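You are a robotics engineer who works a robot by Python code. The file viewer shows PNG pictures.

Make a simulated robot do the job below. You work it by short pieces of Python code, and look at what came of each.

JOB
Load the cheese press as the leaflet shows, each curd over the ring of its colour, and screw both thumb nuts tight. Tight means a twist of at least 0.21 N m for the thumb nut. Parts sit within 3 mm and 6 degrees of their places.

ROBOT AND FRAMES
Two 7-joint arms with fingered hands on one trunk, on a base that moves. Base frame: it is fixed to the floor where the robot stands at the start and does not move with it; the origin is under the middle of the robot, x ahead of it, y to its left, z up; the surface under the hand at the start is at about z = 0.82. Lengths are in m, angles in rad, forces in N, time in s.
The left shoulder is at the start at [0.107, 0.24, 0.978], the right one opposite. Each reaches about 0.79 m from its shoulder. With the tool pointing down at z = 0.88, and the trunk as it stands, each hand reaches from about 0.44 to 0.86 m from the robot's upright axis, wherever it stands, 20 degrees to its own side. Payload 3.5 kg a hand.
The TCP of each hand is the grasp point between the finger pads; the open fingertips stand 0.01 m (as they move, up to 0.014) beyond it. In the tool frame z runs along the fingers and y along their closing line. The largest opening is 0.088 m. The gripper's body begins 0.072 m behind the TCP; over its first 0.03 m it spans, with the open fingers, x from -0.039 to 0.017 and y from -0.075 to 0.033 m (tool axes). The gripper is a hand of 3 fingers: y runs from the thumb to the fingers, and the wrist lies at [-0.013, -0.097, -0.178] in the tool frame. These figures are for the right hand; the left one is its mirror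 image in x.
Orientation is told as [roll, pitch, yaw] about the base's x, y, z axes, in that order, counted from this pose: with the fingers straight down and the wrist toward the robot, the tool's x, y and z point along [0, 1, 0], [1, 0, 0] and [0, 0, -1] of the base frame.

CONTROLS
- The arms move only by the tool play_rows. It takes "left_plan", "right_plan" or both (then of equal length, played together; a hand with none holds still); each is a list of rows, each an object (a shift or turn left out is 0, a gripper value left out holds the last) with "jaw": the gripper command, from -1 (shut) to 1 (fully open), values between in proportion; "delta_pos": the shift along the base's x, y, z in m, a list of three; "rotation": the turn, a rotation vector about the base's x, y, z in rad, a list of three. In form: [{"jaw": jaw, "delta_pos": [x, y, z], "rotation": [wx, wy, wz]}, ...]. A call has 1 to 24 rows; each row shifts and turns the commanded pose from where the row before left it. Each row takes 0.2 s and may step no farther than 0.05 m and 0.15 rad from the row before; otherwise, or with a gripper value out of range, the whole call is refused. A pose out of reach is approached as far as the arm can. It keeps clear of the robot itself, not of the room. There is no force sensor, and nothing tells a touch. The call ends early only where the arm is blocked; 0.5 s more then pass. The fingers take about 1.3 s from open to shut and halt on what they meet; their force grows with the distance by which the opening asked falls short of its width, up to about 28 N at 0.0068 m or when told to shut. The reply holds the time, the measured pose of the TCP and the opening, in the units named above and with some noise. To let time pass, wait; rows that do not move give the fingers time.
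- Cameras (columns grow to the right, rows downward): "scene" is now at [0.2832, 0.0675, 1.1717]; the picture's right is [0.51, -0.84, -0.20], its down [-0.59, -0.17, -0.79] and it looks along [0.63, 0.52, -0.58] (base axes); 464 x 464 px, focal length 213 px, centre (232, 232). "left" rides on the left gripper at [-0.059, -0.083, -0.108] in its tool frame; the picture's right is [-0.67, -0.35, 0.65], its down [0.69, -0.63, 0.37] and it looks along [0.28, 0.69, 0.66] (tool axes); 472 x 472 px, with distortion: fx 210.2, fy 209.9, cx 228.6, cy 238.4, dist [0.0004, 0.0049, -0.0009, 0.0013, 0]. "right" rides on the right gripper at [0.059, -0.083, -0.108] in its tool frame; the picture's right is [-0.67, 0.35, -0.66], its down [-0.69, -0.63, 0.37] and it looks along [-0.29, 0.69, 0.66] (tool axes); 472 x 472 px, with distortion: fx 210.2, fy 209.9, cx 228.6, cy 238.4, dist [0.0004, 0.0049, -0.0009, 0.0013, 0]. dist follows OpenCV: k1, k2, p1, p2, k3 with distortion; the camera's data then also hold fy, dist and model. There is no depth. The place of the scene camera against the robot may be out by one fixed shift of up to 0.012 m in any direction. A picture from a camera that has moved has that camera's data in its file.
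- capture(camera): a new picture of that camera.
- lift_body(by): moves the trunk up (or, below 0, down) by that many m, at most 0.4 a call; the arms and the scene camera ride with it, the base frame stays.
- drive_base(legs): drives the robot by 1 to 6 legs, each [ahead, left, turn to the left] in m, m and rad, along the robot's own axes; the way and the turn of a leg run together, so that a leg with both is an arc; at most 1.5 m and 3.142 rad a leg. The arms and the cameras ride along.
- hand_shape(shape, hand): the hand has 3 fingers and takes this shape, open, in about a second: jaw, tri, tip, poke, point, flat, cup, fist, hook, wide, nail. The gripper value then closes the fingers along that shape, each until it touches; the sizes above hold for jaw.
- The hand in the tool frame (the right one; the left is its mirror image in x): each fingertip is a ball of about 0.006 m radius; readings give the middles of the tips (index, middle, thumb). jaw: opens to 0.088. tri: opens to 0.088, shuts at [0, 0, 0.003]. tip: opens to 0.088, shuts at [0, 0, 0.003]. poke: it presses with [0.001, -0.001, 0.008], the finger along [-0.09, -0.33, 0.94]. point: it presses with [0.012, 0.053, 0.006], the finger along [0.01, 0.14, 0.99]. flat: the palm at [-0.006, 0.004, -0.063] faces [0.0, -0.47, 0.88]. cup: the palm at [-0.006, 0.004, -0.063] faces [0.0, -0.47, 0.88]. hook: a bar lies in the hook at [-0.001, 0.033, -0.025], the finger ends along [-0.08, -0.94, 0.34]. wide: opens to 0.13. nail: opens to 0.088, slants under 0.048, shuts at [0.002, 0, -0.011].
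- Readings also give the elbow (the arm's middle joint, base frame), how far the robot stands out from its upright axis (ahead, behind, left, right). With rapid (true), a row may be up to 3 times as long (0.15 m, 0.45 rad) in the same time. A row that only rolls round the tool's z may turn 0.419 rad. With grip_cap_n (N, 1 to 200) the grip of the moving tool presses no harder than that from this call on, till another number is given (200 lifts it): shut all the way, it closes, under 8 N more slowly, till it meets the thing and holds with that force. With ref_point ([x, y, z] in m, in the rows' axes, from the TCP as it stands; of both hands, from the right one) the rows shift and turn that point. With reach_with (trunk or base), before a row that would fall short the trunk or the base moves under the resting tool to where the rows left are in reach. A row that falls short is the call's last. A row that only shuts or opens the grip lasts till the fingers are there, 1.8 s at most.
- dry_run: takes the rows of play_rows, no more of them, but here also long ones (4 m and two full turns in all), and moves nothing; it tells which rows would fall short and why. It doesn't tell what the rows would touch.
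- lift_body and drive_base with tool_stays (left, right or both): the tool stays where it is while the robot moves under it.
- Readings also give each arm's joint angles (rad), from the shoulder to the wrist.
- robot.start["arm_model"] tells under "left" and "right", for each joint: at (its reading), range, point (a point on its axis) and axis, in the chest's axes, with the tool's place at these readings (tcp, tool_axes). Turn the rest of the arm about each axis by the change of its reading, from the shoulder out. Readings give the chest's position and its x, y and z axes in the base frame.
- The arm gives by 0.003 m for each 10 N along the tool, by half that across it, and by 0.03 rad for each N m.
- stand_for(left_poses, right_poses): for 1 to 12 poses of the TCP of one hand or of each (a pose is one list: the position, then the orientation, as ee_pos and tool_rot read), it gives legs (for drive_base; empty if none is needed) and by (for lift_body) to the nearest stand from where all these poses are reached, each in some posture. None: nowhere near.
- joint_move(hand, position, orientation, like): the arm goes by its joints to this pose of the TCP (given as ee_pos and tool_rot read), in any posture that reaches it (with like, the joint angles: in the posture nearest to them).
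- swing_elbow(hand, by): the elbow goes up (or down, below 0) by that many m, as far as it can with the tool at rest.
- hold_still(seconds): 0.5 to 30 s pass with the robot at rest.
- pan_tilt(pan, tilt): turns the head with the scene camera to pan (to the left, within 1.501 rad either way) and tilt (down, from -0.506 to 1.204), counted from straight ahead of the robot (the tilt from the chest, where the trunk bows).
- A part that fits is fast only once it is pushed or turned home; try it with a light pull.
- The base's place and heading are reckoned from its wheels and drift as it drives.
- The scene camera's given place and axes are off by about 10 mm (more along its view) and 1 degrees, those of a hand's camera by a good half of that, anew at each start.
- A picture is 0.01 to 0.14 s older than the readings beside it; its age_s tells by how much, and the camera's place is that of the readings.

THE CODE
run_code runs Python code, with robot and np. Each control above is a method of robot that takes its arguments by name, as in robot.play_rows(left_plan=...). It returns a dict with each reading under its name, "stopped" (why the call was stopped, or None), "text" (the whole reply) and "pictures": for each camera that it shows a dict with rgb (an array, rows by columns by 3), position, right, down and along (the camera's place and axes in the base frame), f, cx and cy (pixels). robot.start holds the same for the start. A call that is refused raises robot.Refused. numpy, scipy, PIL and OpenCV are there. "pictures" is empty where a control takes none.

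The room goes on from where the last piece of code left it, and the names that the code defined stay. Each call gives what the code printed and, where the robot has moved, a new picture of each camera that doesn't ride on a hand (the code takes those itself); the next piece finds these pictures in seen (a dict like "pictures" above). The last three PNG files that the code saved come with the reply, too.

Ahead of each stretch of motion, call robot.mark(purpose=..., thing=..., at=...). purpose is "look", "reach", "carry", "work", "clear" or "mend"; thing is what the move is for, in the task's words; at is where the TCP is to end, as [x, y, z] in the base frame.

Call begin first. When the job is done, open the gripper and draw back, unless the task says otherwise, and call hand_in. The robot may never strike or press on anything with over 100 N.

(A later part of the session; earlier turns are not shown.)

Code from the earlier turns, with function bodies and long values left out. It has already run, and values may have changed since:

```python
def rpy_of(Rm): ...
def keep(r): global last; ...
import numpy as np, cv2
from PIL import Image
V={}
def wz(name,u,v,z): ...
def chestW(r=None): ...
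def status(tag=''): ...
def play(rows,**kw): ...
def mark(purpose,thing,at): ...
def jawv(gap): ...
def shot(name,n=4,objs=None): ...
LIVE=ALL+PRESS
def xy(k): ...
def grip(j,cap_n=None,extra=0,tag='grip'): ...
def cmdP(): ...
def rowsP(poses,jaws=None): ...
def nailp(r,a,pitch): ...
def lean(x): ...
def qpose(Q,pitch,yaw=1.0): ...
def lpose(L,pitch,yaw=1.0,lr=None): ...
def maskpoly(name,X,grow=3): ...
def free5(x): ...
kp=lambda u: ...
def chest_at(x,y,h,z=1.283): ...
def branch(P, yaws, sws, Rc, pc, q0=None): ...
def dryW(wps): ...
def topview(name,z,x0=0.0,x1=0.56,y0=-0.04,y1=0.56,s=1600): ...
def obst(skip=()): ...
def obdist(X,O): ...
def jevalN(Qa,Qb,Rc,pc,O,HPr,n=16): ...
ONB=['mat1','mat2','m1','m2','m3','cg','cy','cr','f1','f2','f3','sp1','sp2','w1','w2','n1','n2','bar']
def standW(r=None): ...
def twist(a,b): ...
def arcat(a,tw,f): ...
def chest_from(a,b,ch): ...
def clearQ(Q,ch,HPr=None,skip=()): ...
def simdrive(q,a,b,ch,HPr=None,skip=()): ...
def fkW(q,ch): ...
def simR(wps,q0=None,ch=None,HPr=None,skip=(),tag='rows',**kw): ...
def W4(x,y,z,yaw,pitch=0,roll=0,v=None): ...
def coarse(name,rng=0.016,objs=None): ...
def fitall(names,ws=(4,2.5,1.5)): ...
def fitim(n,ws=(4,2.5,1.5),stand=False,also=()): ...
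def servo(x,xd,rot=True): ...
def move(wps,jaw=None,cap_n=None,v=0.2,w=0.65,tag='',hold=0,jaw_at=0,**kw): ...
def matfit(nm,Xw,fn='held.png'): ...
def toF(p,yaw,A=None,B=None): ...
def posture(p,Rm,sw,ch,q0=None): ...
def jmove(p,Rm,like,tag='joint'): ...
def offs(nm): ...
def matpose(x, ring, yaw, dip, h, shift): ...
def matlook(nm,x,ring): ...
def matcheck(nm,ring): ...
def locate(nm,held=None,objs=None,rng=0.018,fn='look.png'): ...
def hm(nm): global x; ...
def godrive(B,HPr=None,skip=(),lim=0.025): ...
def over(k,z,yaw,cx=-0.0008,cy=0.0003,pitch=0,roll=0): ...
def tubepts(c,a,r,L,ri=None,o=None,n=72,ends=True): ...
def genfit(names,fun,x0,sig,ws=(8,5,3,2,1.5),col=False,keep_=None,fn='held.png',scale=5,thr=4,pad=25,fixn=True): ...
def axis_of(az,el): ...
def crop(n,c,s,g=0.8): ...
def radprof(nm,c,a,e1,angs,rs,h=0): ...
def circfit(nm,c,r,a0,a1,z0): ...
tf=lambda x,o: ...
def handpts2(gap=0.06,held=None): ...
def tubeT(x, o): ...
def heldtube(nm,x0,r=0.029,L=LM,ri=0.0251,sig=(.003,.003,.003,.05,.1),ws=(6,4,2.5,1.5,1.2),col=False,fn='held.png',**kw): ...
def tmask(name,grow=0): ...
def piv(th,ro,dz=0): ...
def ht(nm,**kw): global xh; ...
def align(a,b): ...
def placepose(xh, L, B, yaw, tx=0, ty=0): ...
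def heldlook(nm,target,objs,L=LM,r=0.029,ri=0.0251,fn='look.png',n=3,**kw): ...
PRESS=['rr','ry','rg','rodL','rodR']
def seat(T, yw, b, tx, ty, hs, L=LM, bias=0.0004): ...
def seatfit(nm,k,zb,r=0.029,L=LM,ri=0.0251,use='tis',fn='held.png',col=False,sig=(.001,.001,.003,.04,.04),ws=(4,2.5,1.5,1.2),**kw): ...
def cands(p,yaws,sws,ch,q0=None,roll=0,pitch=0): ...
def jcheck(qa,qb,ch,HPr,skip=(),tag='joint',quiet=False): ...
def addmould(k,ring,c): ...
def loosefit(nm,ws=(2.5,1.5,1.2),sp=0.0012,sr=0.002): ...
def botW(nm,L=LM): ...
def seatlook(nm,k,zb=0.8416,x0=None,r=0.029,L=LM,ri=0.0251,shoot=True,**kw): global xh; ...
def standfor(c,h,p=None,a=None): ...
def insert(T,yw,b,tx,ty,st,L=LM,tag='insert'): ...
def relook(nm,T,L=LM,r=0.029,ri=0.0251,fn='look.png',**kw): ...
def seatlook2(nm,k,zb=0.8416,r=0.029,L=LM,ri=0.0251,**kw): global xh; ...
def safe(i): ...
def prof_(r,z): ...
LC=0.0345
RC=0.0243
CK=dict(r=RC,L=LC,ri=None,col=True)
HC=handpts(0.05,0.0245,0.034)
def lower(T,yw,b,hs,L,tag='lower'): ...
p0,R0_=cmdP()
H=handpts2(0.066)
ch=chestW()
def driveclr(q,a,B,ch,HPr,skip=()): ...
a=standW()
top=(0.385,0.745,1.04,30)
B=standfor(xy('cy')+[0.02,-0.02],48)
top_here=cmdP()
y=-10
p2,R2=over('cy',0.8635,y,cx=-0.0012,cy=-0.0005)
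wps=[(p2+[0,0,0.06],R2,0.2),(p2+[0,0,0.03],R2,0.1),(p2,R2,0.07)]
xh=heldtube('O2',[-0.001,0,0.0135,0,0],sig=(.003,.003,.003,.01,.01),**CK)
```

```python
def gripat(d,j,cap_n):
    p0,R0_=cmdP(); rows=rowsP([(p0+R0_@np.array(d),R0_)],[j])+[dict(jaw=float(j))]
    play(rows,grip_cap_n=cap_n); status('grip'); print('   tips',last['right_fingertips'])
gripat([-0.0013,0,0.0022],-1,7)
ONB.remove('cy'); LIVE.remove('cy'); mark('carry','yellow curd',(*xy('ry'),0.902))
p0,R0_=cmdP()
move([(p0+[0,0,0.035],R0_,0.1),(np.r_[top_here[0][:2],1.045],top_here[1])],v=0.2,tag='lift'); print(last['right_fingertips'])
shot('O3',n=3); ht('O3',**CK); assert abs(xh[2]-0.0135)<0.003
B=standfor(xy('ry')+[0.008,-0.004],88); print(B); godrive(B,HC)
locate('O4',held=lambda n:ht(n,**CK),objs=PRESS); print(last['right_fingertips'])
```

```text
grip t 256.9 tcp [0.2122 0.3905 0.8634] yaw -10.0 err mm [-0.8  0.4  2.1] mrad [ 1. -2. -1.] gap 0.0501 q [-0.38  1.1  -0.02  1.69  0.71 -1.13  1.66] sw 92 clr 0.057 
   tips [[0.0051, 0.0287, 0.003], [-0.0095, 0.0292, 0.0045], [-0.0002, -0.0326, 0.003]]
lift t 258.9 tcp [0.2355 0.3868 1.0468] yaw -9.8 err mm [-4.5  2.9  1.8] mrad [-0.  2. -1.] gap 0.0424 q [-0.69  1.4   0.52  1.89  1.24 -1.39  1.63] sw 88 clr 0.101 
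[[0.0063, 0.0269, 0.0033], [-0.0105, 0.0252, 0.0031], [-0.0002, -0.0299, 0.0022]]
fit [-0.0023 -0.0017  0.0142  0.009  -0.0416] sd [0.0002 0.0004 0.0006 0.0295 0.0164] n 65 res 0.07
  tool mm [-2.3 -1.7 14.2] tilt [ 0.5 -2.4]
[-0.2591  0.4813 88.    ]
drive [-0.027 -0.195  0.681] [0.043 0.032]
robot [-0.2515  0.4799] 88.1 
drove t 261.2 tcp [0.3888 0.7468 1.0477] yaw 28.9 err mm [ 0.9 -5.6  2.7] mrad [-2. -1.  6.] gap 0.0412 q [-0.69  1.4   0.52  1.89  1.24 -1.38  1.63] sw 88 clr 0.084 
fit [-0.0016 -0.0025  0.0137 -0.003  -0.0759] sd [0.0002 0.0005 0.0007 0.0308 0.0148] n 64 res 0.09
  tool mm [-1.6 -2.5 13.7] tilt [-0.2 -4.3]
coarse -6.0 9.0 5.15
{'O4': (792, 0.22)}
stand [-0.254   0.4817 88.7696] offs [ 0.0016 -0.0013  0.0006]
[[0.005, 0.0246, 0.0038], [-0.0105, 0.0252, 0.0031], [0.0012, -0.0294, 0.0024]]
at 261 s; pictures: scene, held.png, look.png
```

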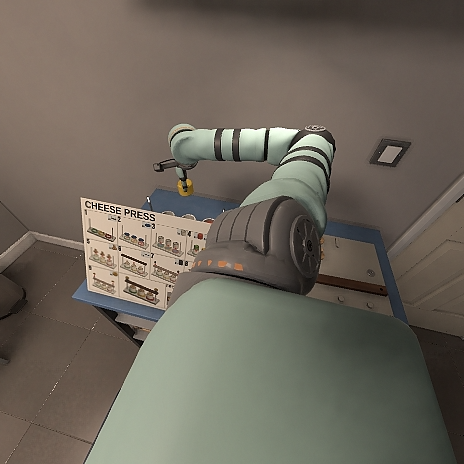

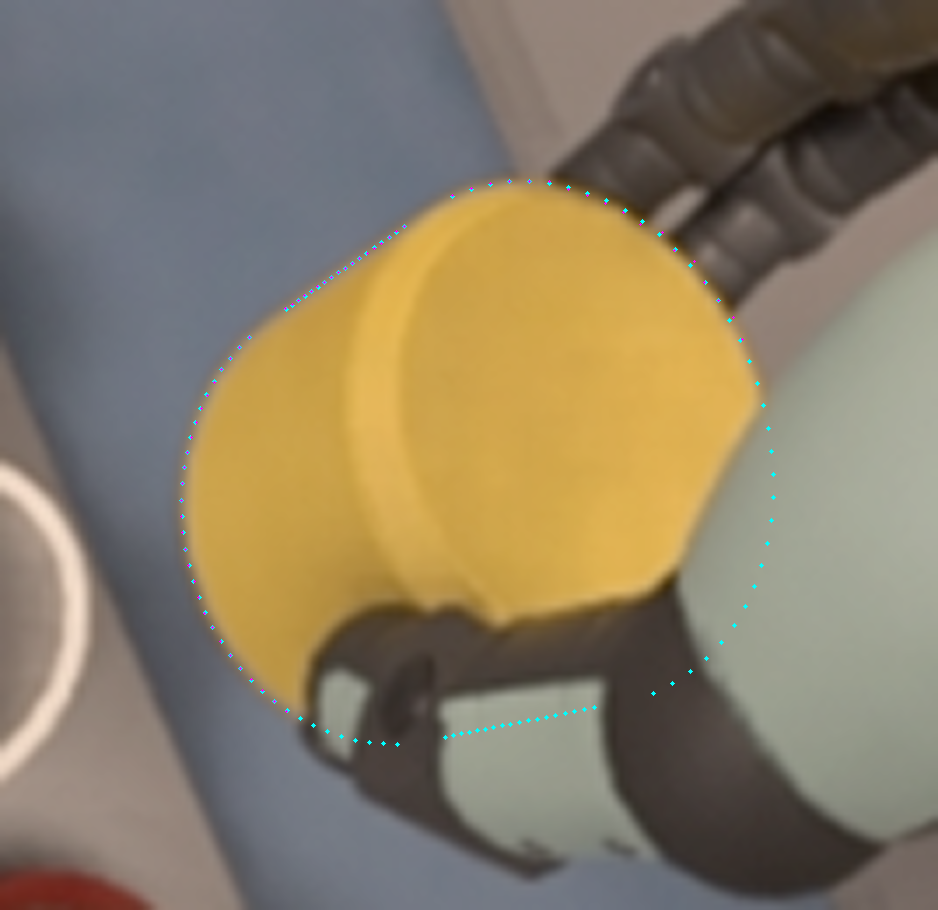

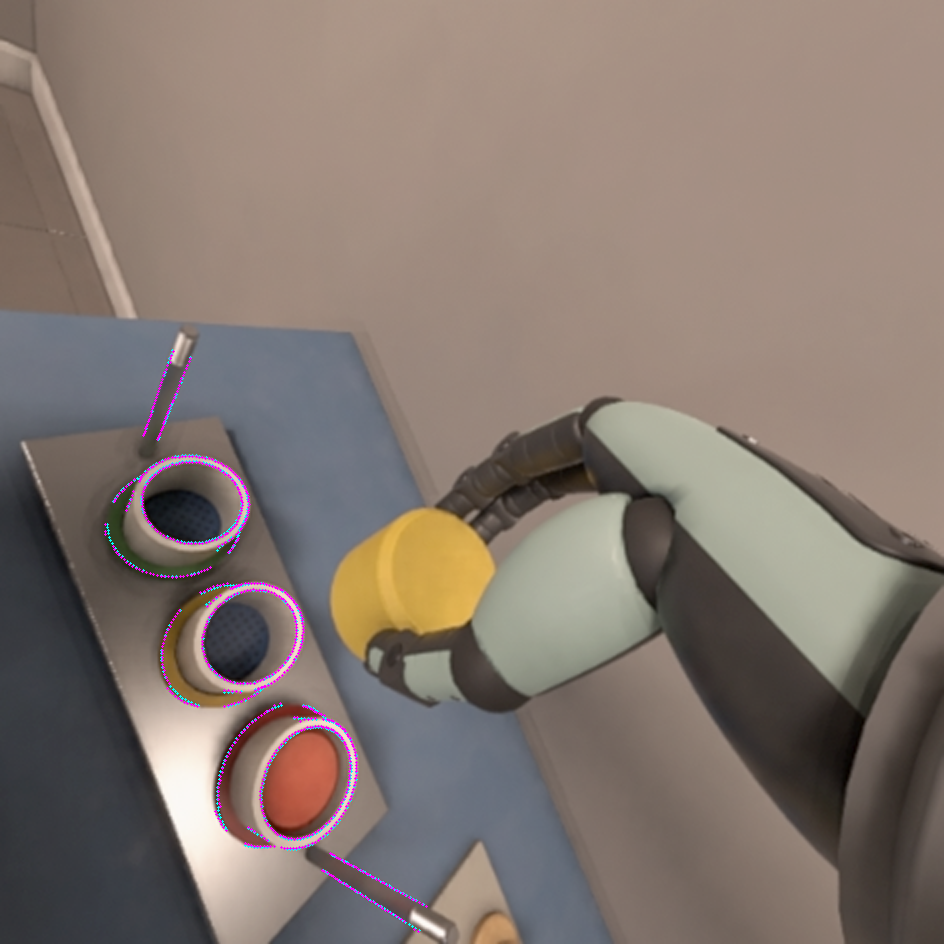

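```python
def gripat(d,j,cap_n):
    p0,R0_=cmdP(); rows=rowsP([(p0+R0_@np.array(d),R0_)])+[dict(jaw=float(j))]
    play(rows,grip_cap_n=cap_n); status('grip'); print('   tips',last['right_fingertips'])
OFF=offs('O4')[0]*0.5; T=np.r_[xy('my'),V['pm_z1']]; yw=28
ph,Rh=placepose(xh,LC,T+[0,0,0.009],yw,0,0); print(ph,np.degrees(rpy_of(Rh)))
wps=[(ph-OFF+[0,0,0.04],Rh,0.15),(ph-OFF,Rh,0.07)]
simR(wps+[(ph-[0,0,0.027],Rh)],HPr=handpts2(0.045),skip=('ry',))
move(wps,tag='hover')
b,a=relook('O5',T,LC,RC,None,col=True)
```

```text
[0.376  0.7578 0.9289] [ 4.3466  0.1717 28.0065]
rows leaf 0.041 obj 0.037 (end 0.037) margin 0.50 j1 sw 87>91 [-0.41  1.17  0.07  1.7   0.83 -1.11  1.65]
hover t 262.9 tcp [0.3776 0.7579 0.9273] yaw 28.1 err mm [ 2.3 -0.6 -1.3] mrad [-1.  4. -2.] gap 0.0411 q [-0.47  1.2   0.15  1.76  0.9  -1.16  1.65] sw 91 clr 0.050 
fit [-0.0023 -0.0025  0.0136 -0.0096 -0.0953] sd [0.0003 0.0005 0.0007 0.0308 0.0145] n 64 res 0.12
  tool mm [-2.3 -2.5 13.6] tilt [-0.6 -5.5]
{'O5': (937, 0.26)}
{'O5': (929, 0.23)}
bottom - target mm [ 2.6 -0.9  7.7] axis deg [-0.6  0.5] offs [ 3.  -0.9 -1. ]
at 263 s; pictures: scene, look.png
```

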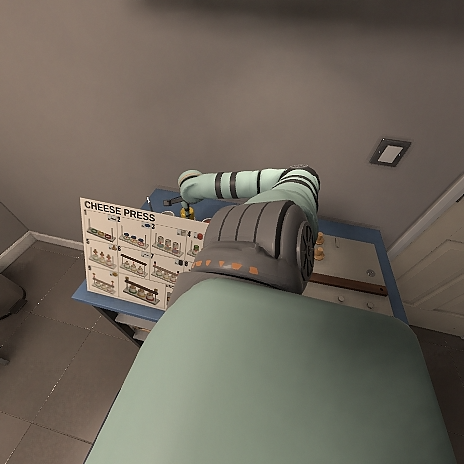

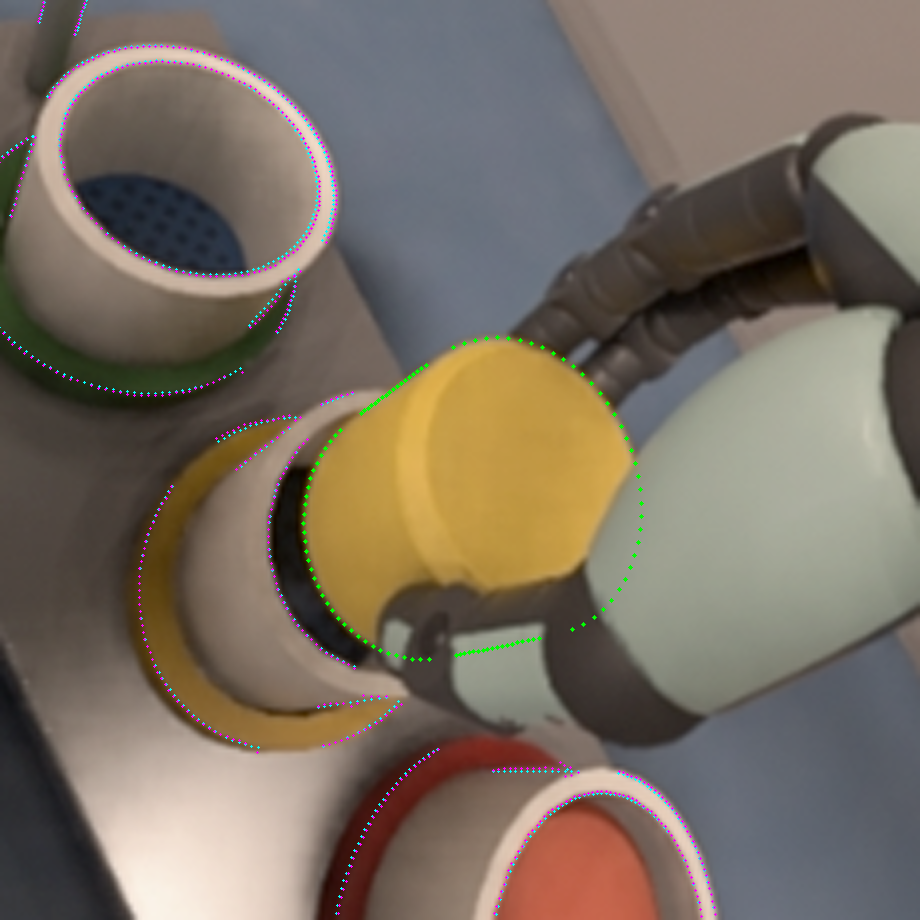

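```python
lower(T,yw,b-[0.0005,0,0],[6,4,1.5,-2,-7,-12.5,-17.5],LC)
shot('O6',n=3,objs=PRESS); Image.fromarray(crop('O6',(100,190,320,400),4)).save('a.png'); print(last['right_fingertips'])
```

```text
lower t 264.7 tcp [0.3742 0.7604 0.9031] yaw 28.1 err mm [ 1.1  0.9 -0.3] mrad [-1.  4. -2.] gap 0.0411 q [-0.43  1.14  0.1   1.72  0.83 -1.13  1.64] sw 93 clr 0.046 
[[0.005, 0.0246, 0.0038], [-0.0105, 0.0252, 0.0031], [-0.0004, -0.0303, 0.0025]]
at 265 s; pictures: scene, a.png
```

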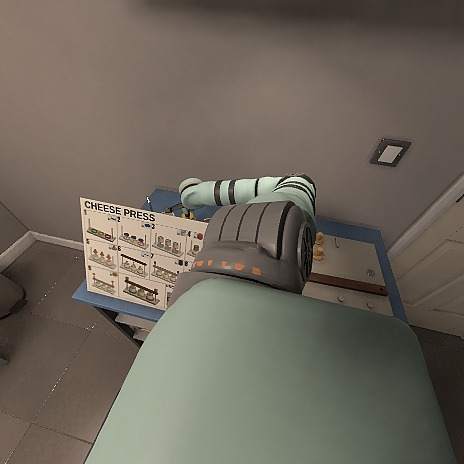

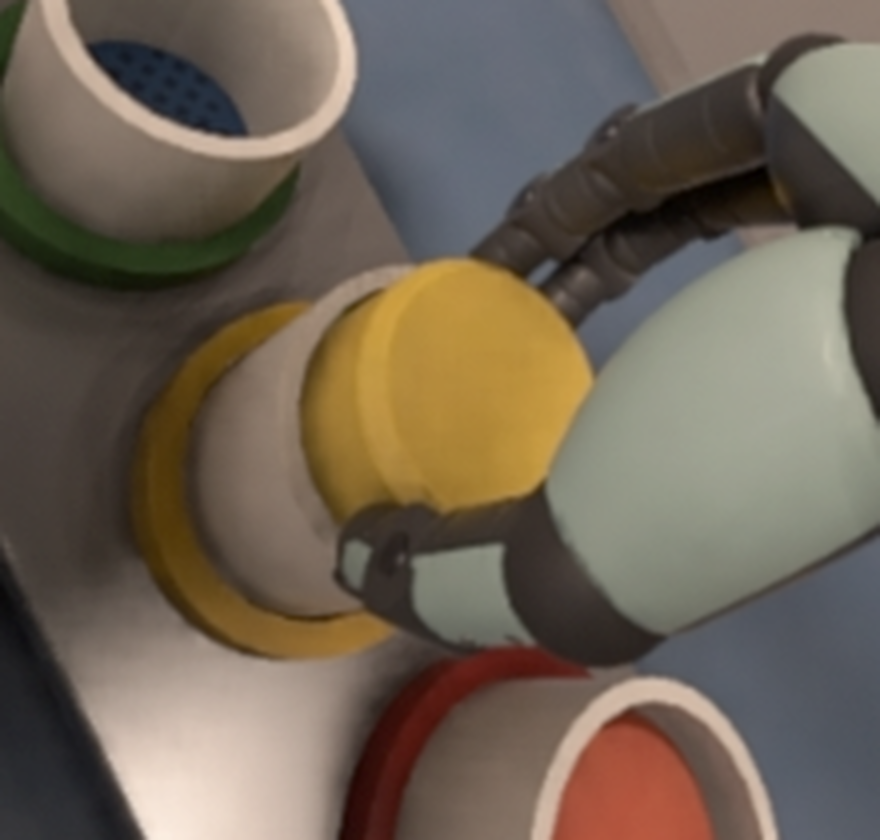

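```python
mark('clear','yellow curd',(0.385,0.76,1.04))
grip(jawv(0.066),10)
shot('O7',n=3,objs=PRESS); Image.fromarray(crop('O7',(100,190,320,400),4)).save('a.png')
p0,R0_=cmdP(); ch=chestW(); a=standW()
for top in [(0.385,0.78,1.04,45),(0.385,0.78,1.04,65)]:
  qe=simR([(p0+[0,0.0,0.03],R0_),W4(*top)],HPr=H,skip=('ry',))
  for h in (50,58):
    for dx,dy in [(0.04,-0.06),(0.06,-0.06)]:
        B=standfor(xy('cg')+[dx,dy],h,top); print('  ',h,dx,dy,B.round(3),driveclr(qe,a,B,ch,H).round(3),'yaw',top[3]+h-a[2]); chB=chest_from(a,B,ch)
        for y in (20,35):
            simR([W4(*xy('cg'),0.925,y),W4(*xy('cg'),0.863,y)],q0=qe,ch=chB,HPr=H,skip=('cg',),tag='      yaw %.0f'%y)
```

```text
grip t 265.9 tcp [0.3745 0.7595 0.9046] yaw 28.1 err mm [ 1.4 -0.   1.2] mrad [-1.  4. -2.] gap 0.0674 q [-0.43  1.15  0.1   1.72  0.83 -1.13  1.64] sw 93 clr 0.047 
   tips [[0.0051, 0.0389, 0.003], [-0.0101, 0.0386, 0.0048], [-0.0002, -0.0403, 0.0014]]
rows leaf 0.040 obj 0.043 (end 0.102) margin 0.51 j1 sw 92>85 [-0.64  1.44  0.45  1.8   1.27 -1.13  1.26]
   50 0.04 -0.06 [-0.466  0.582 50.   ] [0.031 0.054] yaw 6.287653794968406
      yaw 20 leaf 0.041 obj 0.049 (end 0.049) margin 0.54 j1 sw 85>93 [-0.27  1.12 -0.11  1.66  0.8  -0.86  1.09]
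      yaw 35 leaf 0.056 obj 0.053 (end 0.053) margin 0.53 j1 sw 85>89 [-0.28  1.15 -0.11  1.59  1.04 -0.66  0.59]
   50 0.06 -0.06 [-0.446  0.582 50.   ] [0.034 0.054] yaw 6.287653794968406
      yaw 20 leaf 0.041 obj 0.049 (end 0.049) margin 0.53 j1 sw 85>93 [-0.32  1.1  -0.09  1.74  0.75 -0.89  1.16]
      yaw 35 leaf 0.056 obj 0.053 (end 0.053) margin 0.52 j1 sw 85>89 [-0.34  1.14 -0.08  1.67  0.96 -0.68  0.68]
   58 0.04 -0.06 [-0.482  0.485 58.   ] [0.031 0.054] yaw 14.287653794968406
      yaw 20 leaf 0.041 obj 0.049 (end 0.049) margin 0.54 j1 sw 84>94 [-0.21  1.11 -0.16  1.65  0.75 -0.97  1.31]
      yaw 35 leaf 0.056 obj 0.053 (end 0.053) margin 0.54 j1 sw 85>92 [-0.24  1.13 -0.13  1.6   0.91 -0.76  0.86]
   58 0.06 -0.06 [-0.462  0.485 58.   ] [0.032 0.054] yaw 14.287653794968406
      yaw 20 leaf 0.041 obj 0.049 (end 0.049) margin 0.54 j1 sw 84>94 [-0.25  1.1  -0.15  1.72  0.71 -1.01  1.38]
      yaw 35 leaf 0.056 obj 0.053 (end 0.053) margin 0.53 j1 sw 85>92 [-0.29  1.12 -0.11  1.68  0.84 -0.79  0.94]
rows leaf 0.040 obj 0.043 (end 0.093) margin 0.40 j1 sw 92>80 [-0.75  1.48  0.5   1.71  1.51 -0.85  0.65]
   50 0.04 -0.06 [-0.466  0.582 50.   ] [0.036 0.054] yaw 26.287653794968406
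      yaw 20 leaf 0.041 obj 0.049 (end 0.049) margin 0.42 j1 sw 79>92 [-0.27  1.13 -0.13  1.66  0.79 -0.85  1.11]
      yaw 35 leaf 0.056 obj 0.053 (end 0.053) margin 0.43 j1 sw 79>88 [-0.28  1.17 -0.13  1.59  1.04 -0.65  0.61]
   50 0.06 -0.06 [-0.446  0.582 50.   ] [0.04  0.054] yaw 26.287653794968406
      yaw 20 leaf 0.041 obj 0.049 (end 0.049) margin 0.41 j1 sw 79>92 [-0.32  1.11 -0.1   1.74  0.74 -0.88  1.17]
      yaw 35 leaf 0.056 obj 0.053 (end 0.053) margin 0.42 j1 sw 80>89 [-0.34  1.15 -0.09  1.67  0.96 -0.67  0.69]
   58 0.04 -0.06 [-0.482  0.485 58.   ] [0.036 0.055] yaw 34.287653794968406
      yaw 20 leaf 0.041 obj 0.049 (end 0.049) margin 0.43 j1 sw 79>93 [-0.2   1.13 -0.17  1.65  0.75 -0.96  1.33]
      yaw 35 leaf 0.056 obj 0.053 (end 0.053) margin 0.43 j1 sw 79>91 [-0.24  1.15 -0.15  1.6   0.9  -0.74  0.87]
   58 0.06 -0.06 [-0.462  0.485 58.   ] [0.039 0.054] yaw 34.287653794968406
      yaw 20 leaf 0.041 obj 0.049 (end 0.049) margin 0.42 j1 sw 79>93 [-0.25  1.12 -0.16  1.72  0.71 -1.01  1.39]
      yaw 35 leaf 0.056 obj 0.053 (end 0.053) margin 0.42 j1 sw 79>91 [-0.29  1.13 -0.12  1.68  0.84 -0.78  0.95]
at 266 s; pictures: scene, a.png
```

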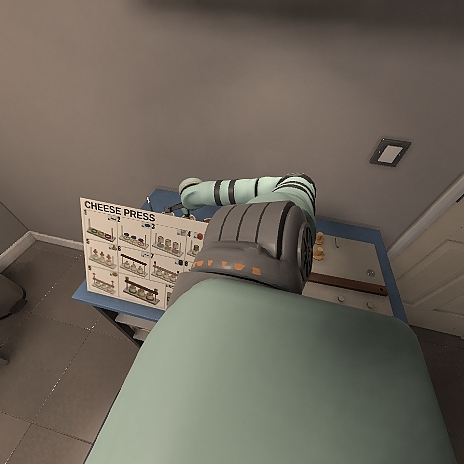

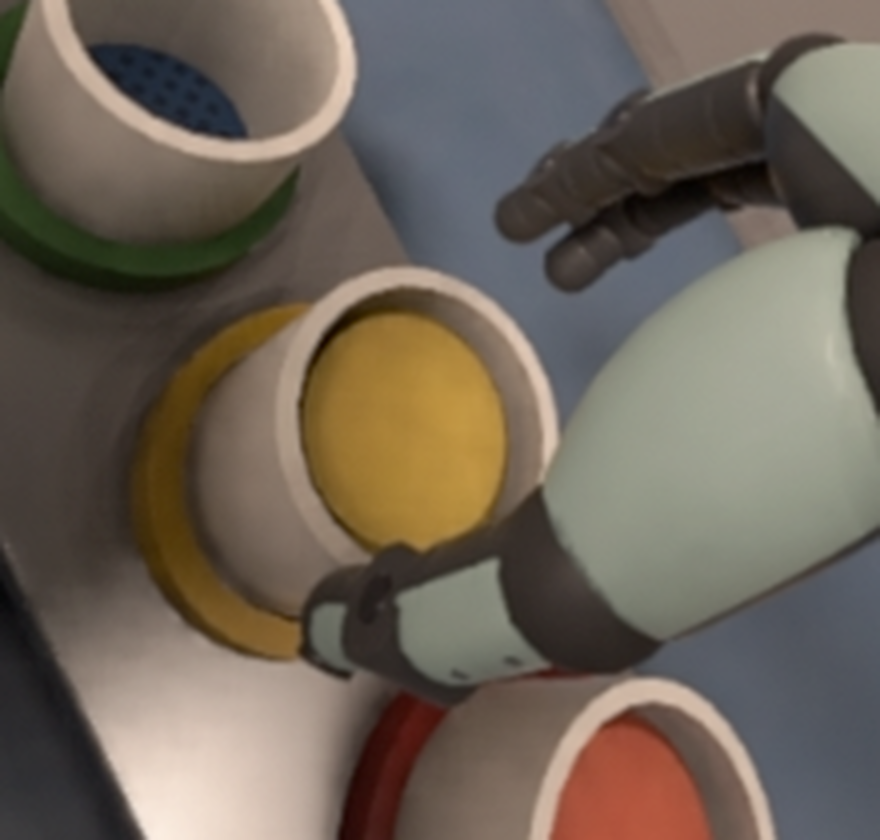

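```python
top=(0.385,0.78,1.045,62)
move([(p0+[0,0.0,0.03],R0_,0.12),W4(*top)],v=0.2,tag='up')
mark('reach','green curd',(*xy('cg'),0.863))
B=standfor(xy('cg')+[0.06,-0.06],53); print(B); godrive(B,H)
locate('P1')
OFF=offs('P1')[0]*[1,1,0]; top_here=cmdP(); y=30
p2,R2=over('cg',0.863,y,cx=-0.0012,cy=-0.0005)
wps=[(p2+[0.003,-0.003,0.07],R2,0.18),(p2+[0,0,0.035],R2,0.1),(p2,R2,0.07)]; simR(wps,HPr=H,skip=('cg',))
```

```text
up t 267.7 tcp [0.386  0.7799 1.0466] yaw 62.2 err mm [ 1.  -0.1  1.6] mrad [ 3.  2. -4.] gap 0.0673 q [-0.78  1.47  0.54  1.73  1.48 -0.88  0.73] sw 81 clr 0.091 
[-0.4534  0.5459 53.    ]
drive [-0.005  0.213 -0.623] [0.044 0.059]
robot [-0.4555  0.5471] 54.4 
drove t 270.3 tcp [0.2371 0.4372 1.047 ] yaw 28.1 err mm [-3.6  3.5  2. ] mrad [ 5. -0. -6.] gap 0.0673 q [-0.78  1.47  0.54  1.73  1.48 -0.88  0.73] sw 81 clr 0.110 
coarse 6.0 -12.0 3.87
{'P1': (861, 0.26)}
stand [-0.452   0.5451 53.7513] offs [ 0.0005 -0.0006 -0.001 ]
rows leaf 0.056 obj 0.052 (end 0.052) margin 0.41 j1 sw 79>89 [-0.35  1.15 -0.1   1.7   0.82 -0.76  0.98]
at 270 s; pictures: scene, look.png
```

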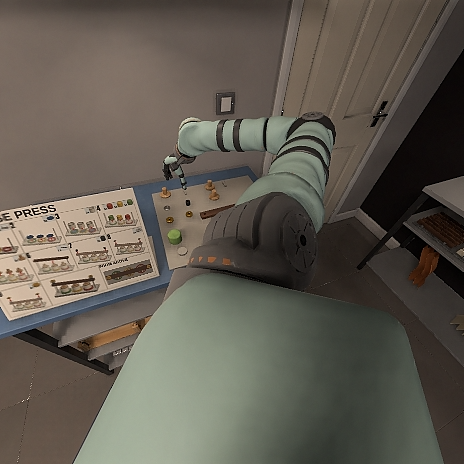

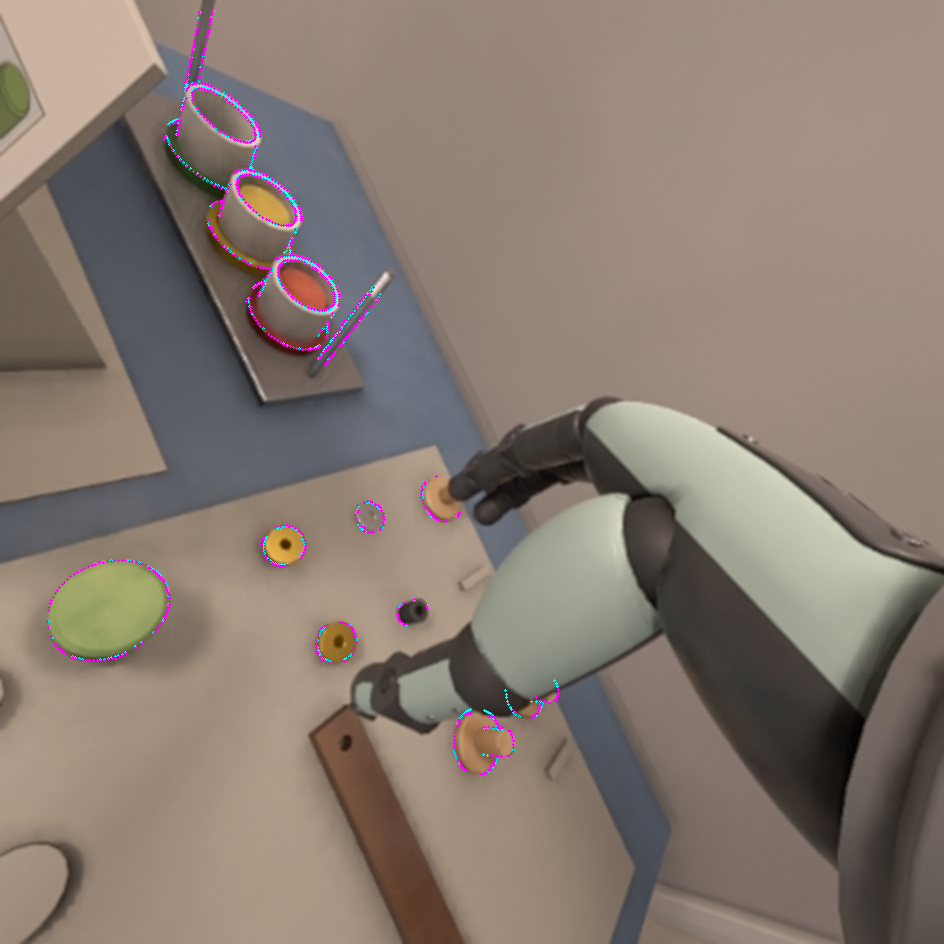

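```python
print('leaf corner',wz('P1',82,35,1.085),wz('P1',82,35,1.075),'stand corner',wz('P1',83,234,0.824))
move(wps,tag='down')
shot('P2',n=3); tmask('P2'); xh=heldtube('P2',[-0.001,0,0.0135,0,0],sig=(.003,.003,.003,.01,.01),**CK)
```

```text
leaf corner [0.1981 0.5565 1.085 ] [0.205  0.5723 1.075 ] stand corner [0.2389 0.5574 0.824 ]
down t 272.6 tcp [0.1787 0.4767 0.8631] yaw 30.0 err mm [-0.2 -0.2  0.1] mrad [3. 0. 0.] gap 0.0673 q [-0.36  1.12 -0.07  1.7   0.83 -0.77  0.95] sw 90 clr 0.061 
fit [-0.0002 -0.0007  0.0138 -0.0007 -0.0011] sd [0.0001 0.0003 0.0005 0.0092 0.0079] n 72 res 0.11
  tool mm [-0.2 -0.7 13.8] tilt [-0.  -0.1]
at 273 s; pictures: scene, held.png
```

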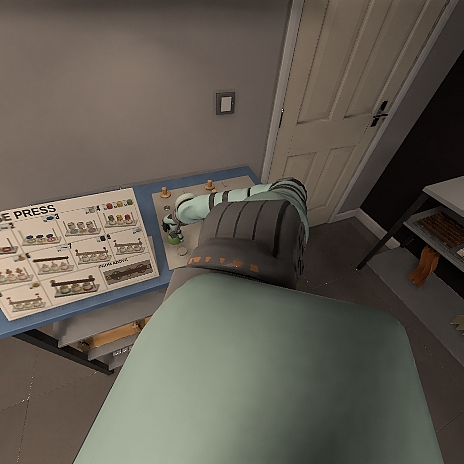

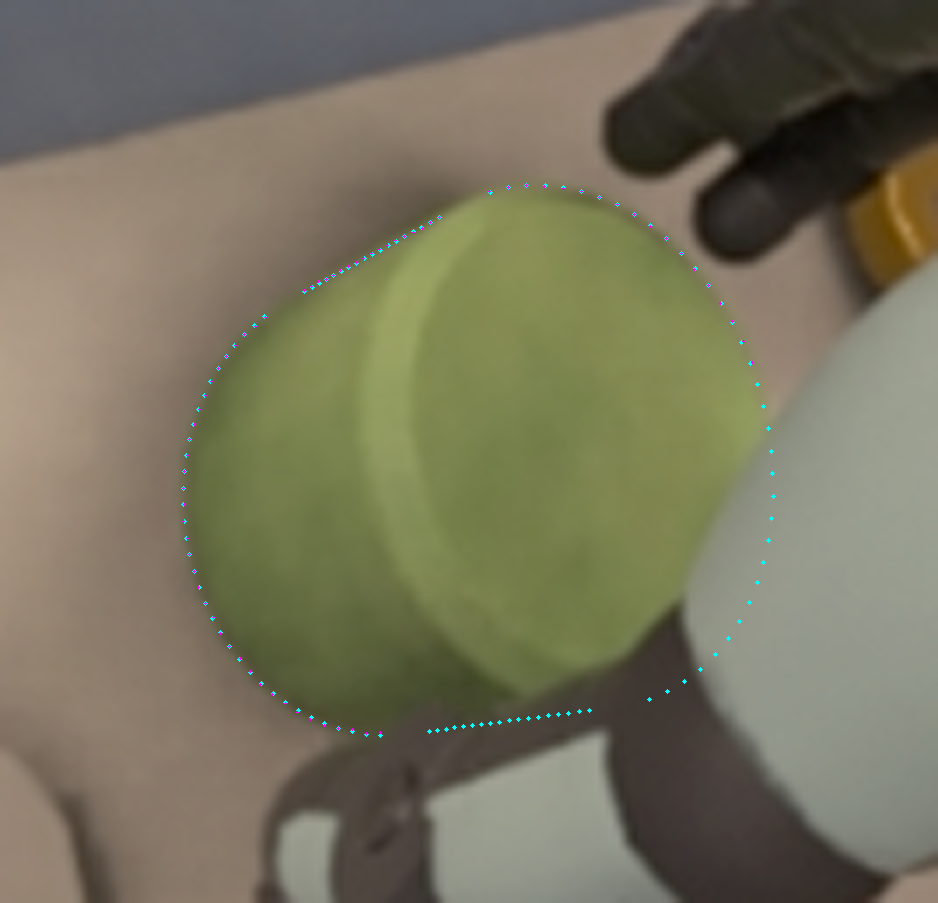

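```python
grip(-1,7)
ONB.remove('cg'); LIVE.remove('cg'); mark('carry','green curd',(*xy('rg'),0.902))
p0,R0_=cmdP()
move([(p0+[0,0,0.035],R0_,0.1),W4(top_here[0][0],top_here[0][1],1.05,22)],v=0.2,tag='lift'); print(last['right_fingertips'])
shot('P3',n=3); ht('P3',**CK); assert abs(xh[2]-0.0135)<0.003
B=standfor((0.388,0.785),88); print(B); godrive(B,HC)
locate('P4',held=lambda n:ht(n,**CK),objs=PRESS); print(last['right_fingertips'])
OFF=offs('P4')[0]*0.5; T=np.r_[xy('mg'),V['pm_z1']]
for yw in (35,45,55):
    ph,Rh=placepose(xh,LC,T+[0,0,0.009],yw,0,0); print(ph,np.degrees(rpy_of(Rh)))
    wps=[(ph-OFF+[0.002,-0.012,0.075],Rh,0.15),(ph-OFF+[0,-0.002,0.03],Rh,0.1),(ph-OFF,Rh,0.07)]
    simR(wps+[(ph-[0,0,0.027],Rh)],HPr=handpts2(0.066,HC[0][-9:]),skip=('rg',))
```

```text
grip t 274.3 tcp [0.1785 0.4767 0.8636] yaw 30.0 err mm [-0.4 -0.1  0.6] mrad [1. 0. 0.] gap 0.0428 q [-0.36  1.12 -0.07  1.7   0.83 -0.77  0.95] sw 90 clr 0.061 
   tips [[0.005, 0.0266, 0.0028], [-0.0095, 0.0272, 0.0018], [-0.0002, -0.0295, 0.0036]]
lift t 276.5 tcp [0.2398 0.4276 1.0473] yaw 22.0 err mm [ 0.6  0.7 -2.7] mrad [-2.  0. -0.] gap 0.042 q [-0.79  1.48  0.54  1.76  1.4  -0.92  0.92] sw 80 clr 0.116 
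[[0.0055, 0.0259, 0.0037], [-0.0095, 0.0272, 0.0018], [-0.001, -0.0294, 0.003]]
fit [-0.0013 -0.0007  0.014  -0.0095 -0.0064] sd [0.0002 0.0004 0.0006 0.0293 0.0175] n 65 res 0.11
  tool mm [-1.3 -0.7 14. ] tilt [-0.5 -0.4]
[-0.2504  0.495  88.    ]
drive [ 0.019 -0.21   0.596] [0.04  0.033]
robot [-0.2484  0.4915] 86.9 
drove t 279.0 tcp [0.3961 0.7754 1.0459] yaw 55.1 err mm [ 0.7  5.9 -4.1] mrad [-1.  1. -1.] gap 0.042 q [-0.79  1.48  0.54  1.76  1.39 -0.92  0.92] sw 80 clr 0.095 
fit [-0.0012 -0.0004  0.0143 -0.0158 -0.006 ] sd [0.0002 0.0004 0.0006 0.0296 0.0172] n 66 res 0.07
  tool mm [-1.2 -0.4 14.3] tilt [-0.9 -0.3]
coarse -6.0 10.5 5.44
{'P4': (660, 0.22)}
stand [-0.2514  0.4939 87.6413] offs [ 0.0001 -0.0007  0.0003]
[[0.0055, 0.0259, 0.0037], [-0.0095, 0.0272, 0.0018], [0.0001, -0.0286, 0.0028]]
[0.3709 0.8423 0.9295] [ 0.3452  0.9068 35.0027]
rows leaf 0.033 obj 0.024 (end 0.024) margin 0.40 j1 sw 78>86 [-0.02  1.29 -0.32  1.54  0.92 -1.1   1.6 ]
[0.3707 0.8423 0.9295] [ 0.3452  0.9068 45.0027]
rows leaf 0.034 obj 0.020 (end 0.020) margin 0.44 j1 sw 77>85 [-0.07  1.3  -0.29  1.53  0.95 -0.94  1.35]
[0.3704 0.8422 0.9295] [ 0.3452  0.9068 55.0027]
rows leaf 0.040 obj 0.011 (end 0.011) margin 0.48 j1 sw 75>84 [-0.1   1.31 -0.26  1.5   1.03 -0.8   1.06]
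at 279 s; pictures: scene, held.png, look.png
```

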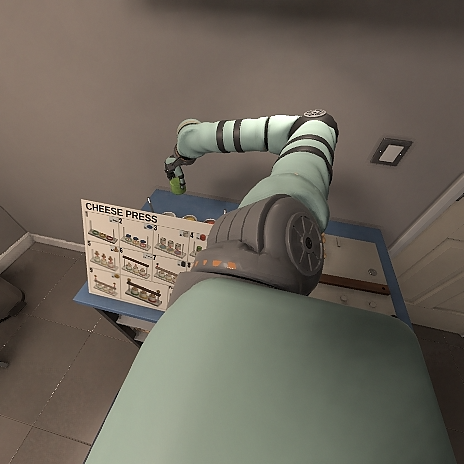

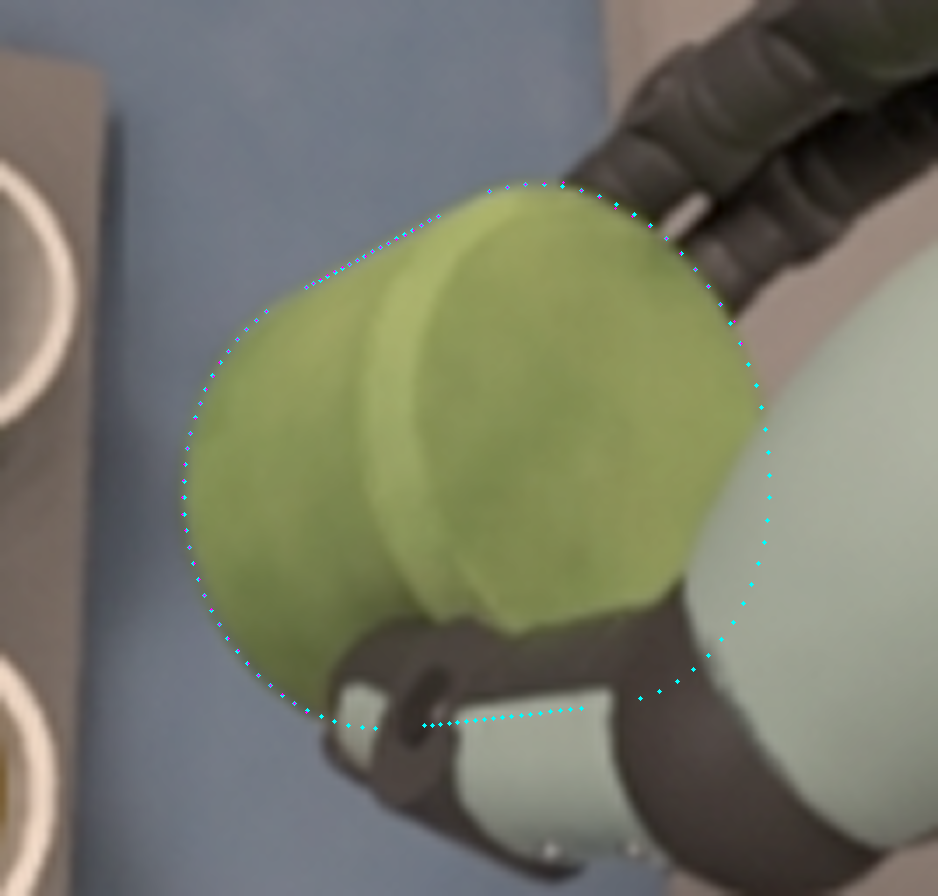

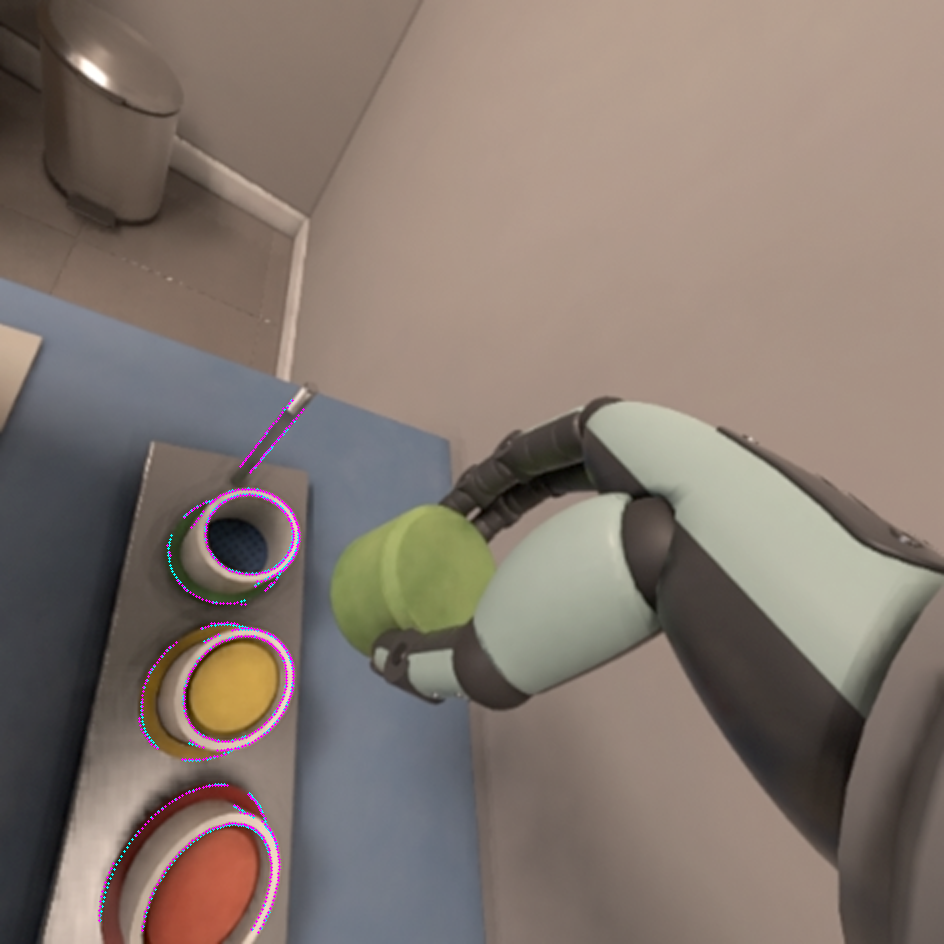

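```python
yw=40; ph,Rh=placepose(xh,LC,T+[0,0,0.009],yw,0,0)
wps=[(ph-OFF+[0.002,-0.012,0.075],Rh,0.15),(ph-OFF+[0,-0.002,0.03],Rh,0.1),(ph-OFF,Rh,0.07)]
move(wps,tag='hover')
b,a=relook('P5',T,LC,RC,None,col=True)
```

```text
hover t 281.0 tcp [0.3691 0.8418 0.9297] yaw 40.1 err mm [-1.6 -0.9  0.4] mrad [ 0.  1. -2.] gap 0.0424 q [-0.09  1.36 -0.25  1.6   1.   -1.04  1.49] sw 84 clr 0.041 
fit [ 0.0007 -0.0048  0.0098  0.0007  0.0067] sd [0.0002 0.0004 0.0006 0.0319 0.019 ] n 67 res 0.25
  tool mm [ 0.7 -4.8  9.8] tilt [0.  0.4]
{'P5': (544, 0.21)}
{'P5': (528, 0.18)}
bottom - target mm [-6.4 -1.2 13.4] axis deg [1.3 0.1] offs [-1.5 -0.2 -0.1]
at 281 s; pictures: scene, look.png
```

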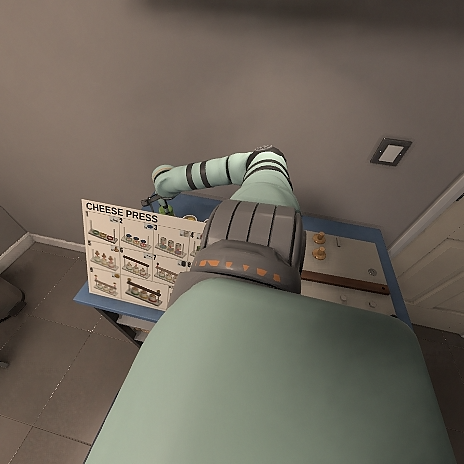

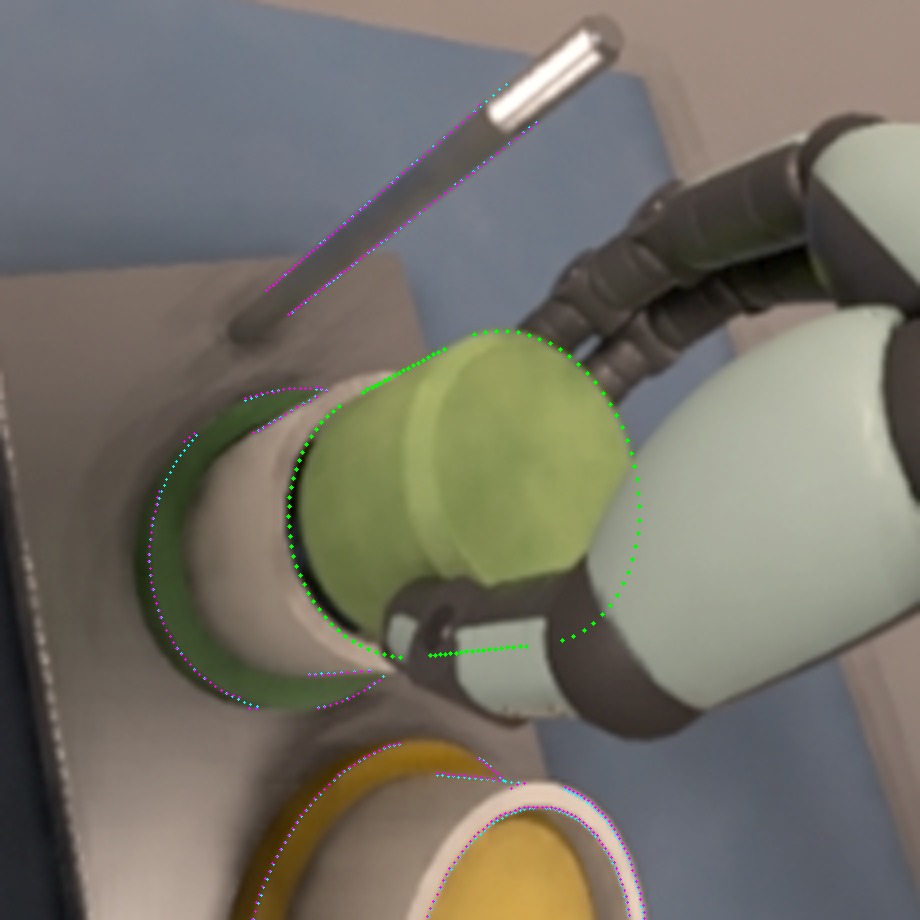

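```python
xh=np.array([-0.0012,-0.0004,0.0143,-0.0158,-0.006]); ht('P5',ws=(1.5,1.2,1.0),**CK); loosefit('P5'); b,a=botW('P5',LC); print(((b-T)*1000).round(1),np.degrees(a[:2]).round(1))
```

```text
fit [-0.0011 -0.0009  0.0139 -0.0151 -0.002 ] sd [0.0002 0.0004 0.0006 0.0295 0.0189] n 63 res 0.09
  tool mm [-1.1 -0.9 13.9] tilt [-0.9 -0.1]
{'P5': (531, 0.18)}
[-2.1  0.   9.2] [ 0.2 -0.1]
at 281 s; pictures: held.png
```

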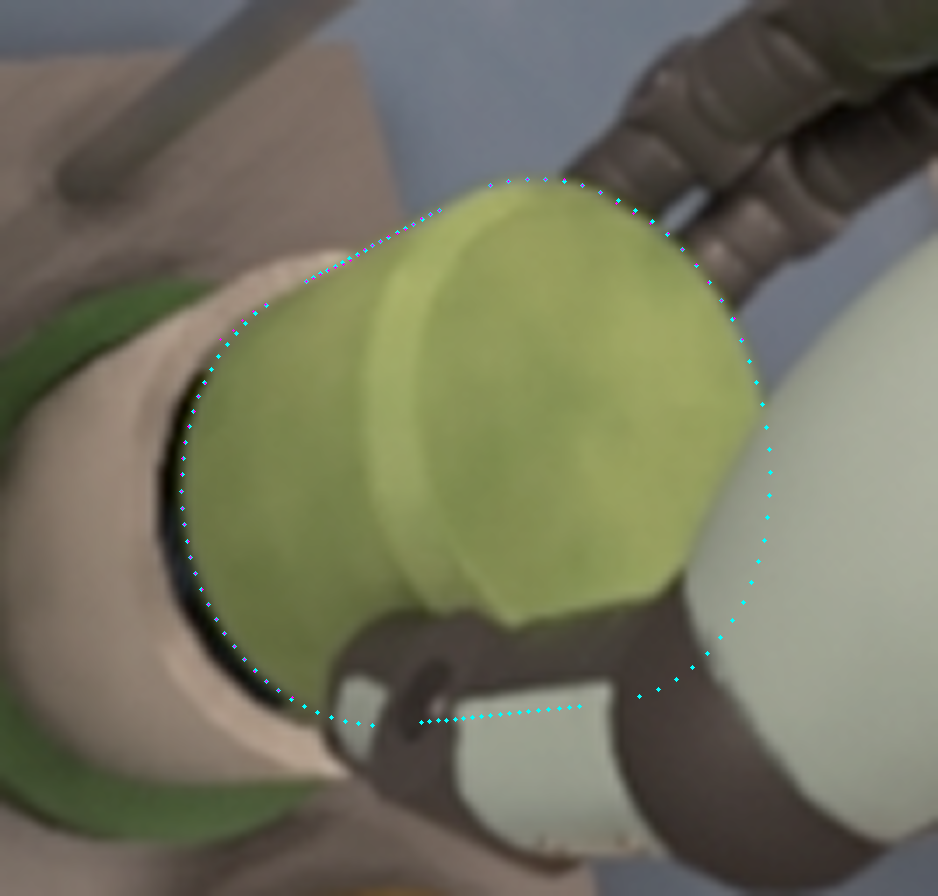

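```python
lower(T,yw,b+[0.0003,0,0],[7,4.5,1.5,-2,-7,-12.5,-17.5],LC)
shot('P6',n=3,objs=PRESS); Image.fromarray(crop('P6',(100,190,320,400),4)).save('a.png'); print(last['right_fingertips'])
```

```text
lower t 282.8 tcp [0.3721 0.8426 0.9034] yaw 40.1 err mm [-0.4 -0.   0.8] mrad [-1. -1. -1.] gap 0.0424 q [-0.06  1.29 -0.28  1.54  0.93 -1.    1.46] sw 86 clr 0.056 
[[0.0055, 0.0259, 0.0037], [-0.0095, 0.0272, 0.0018], [0.0001, -0.0286, 0.0028]]
at 283 s; pictures: scene, a.png
```

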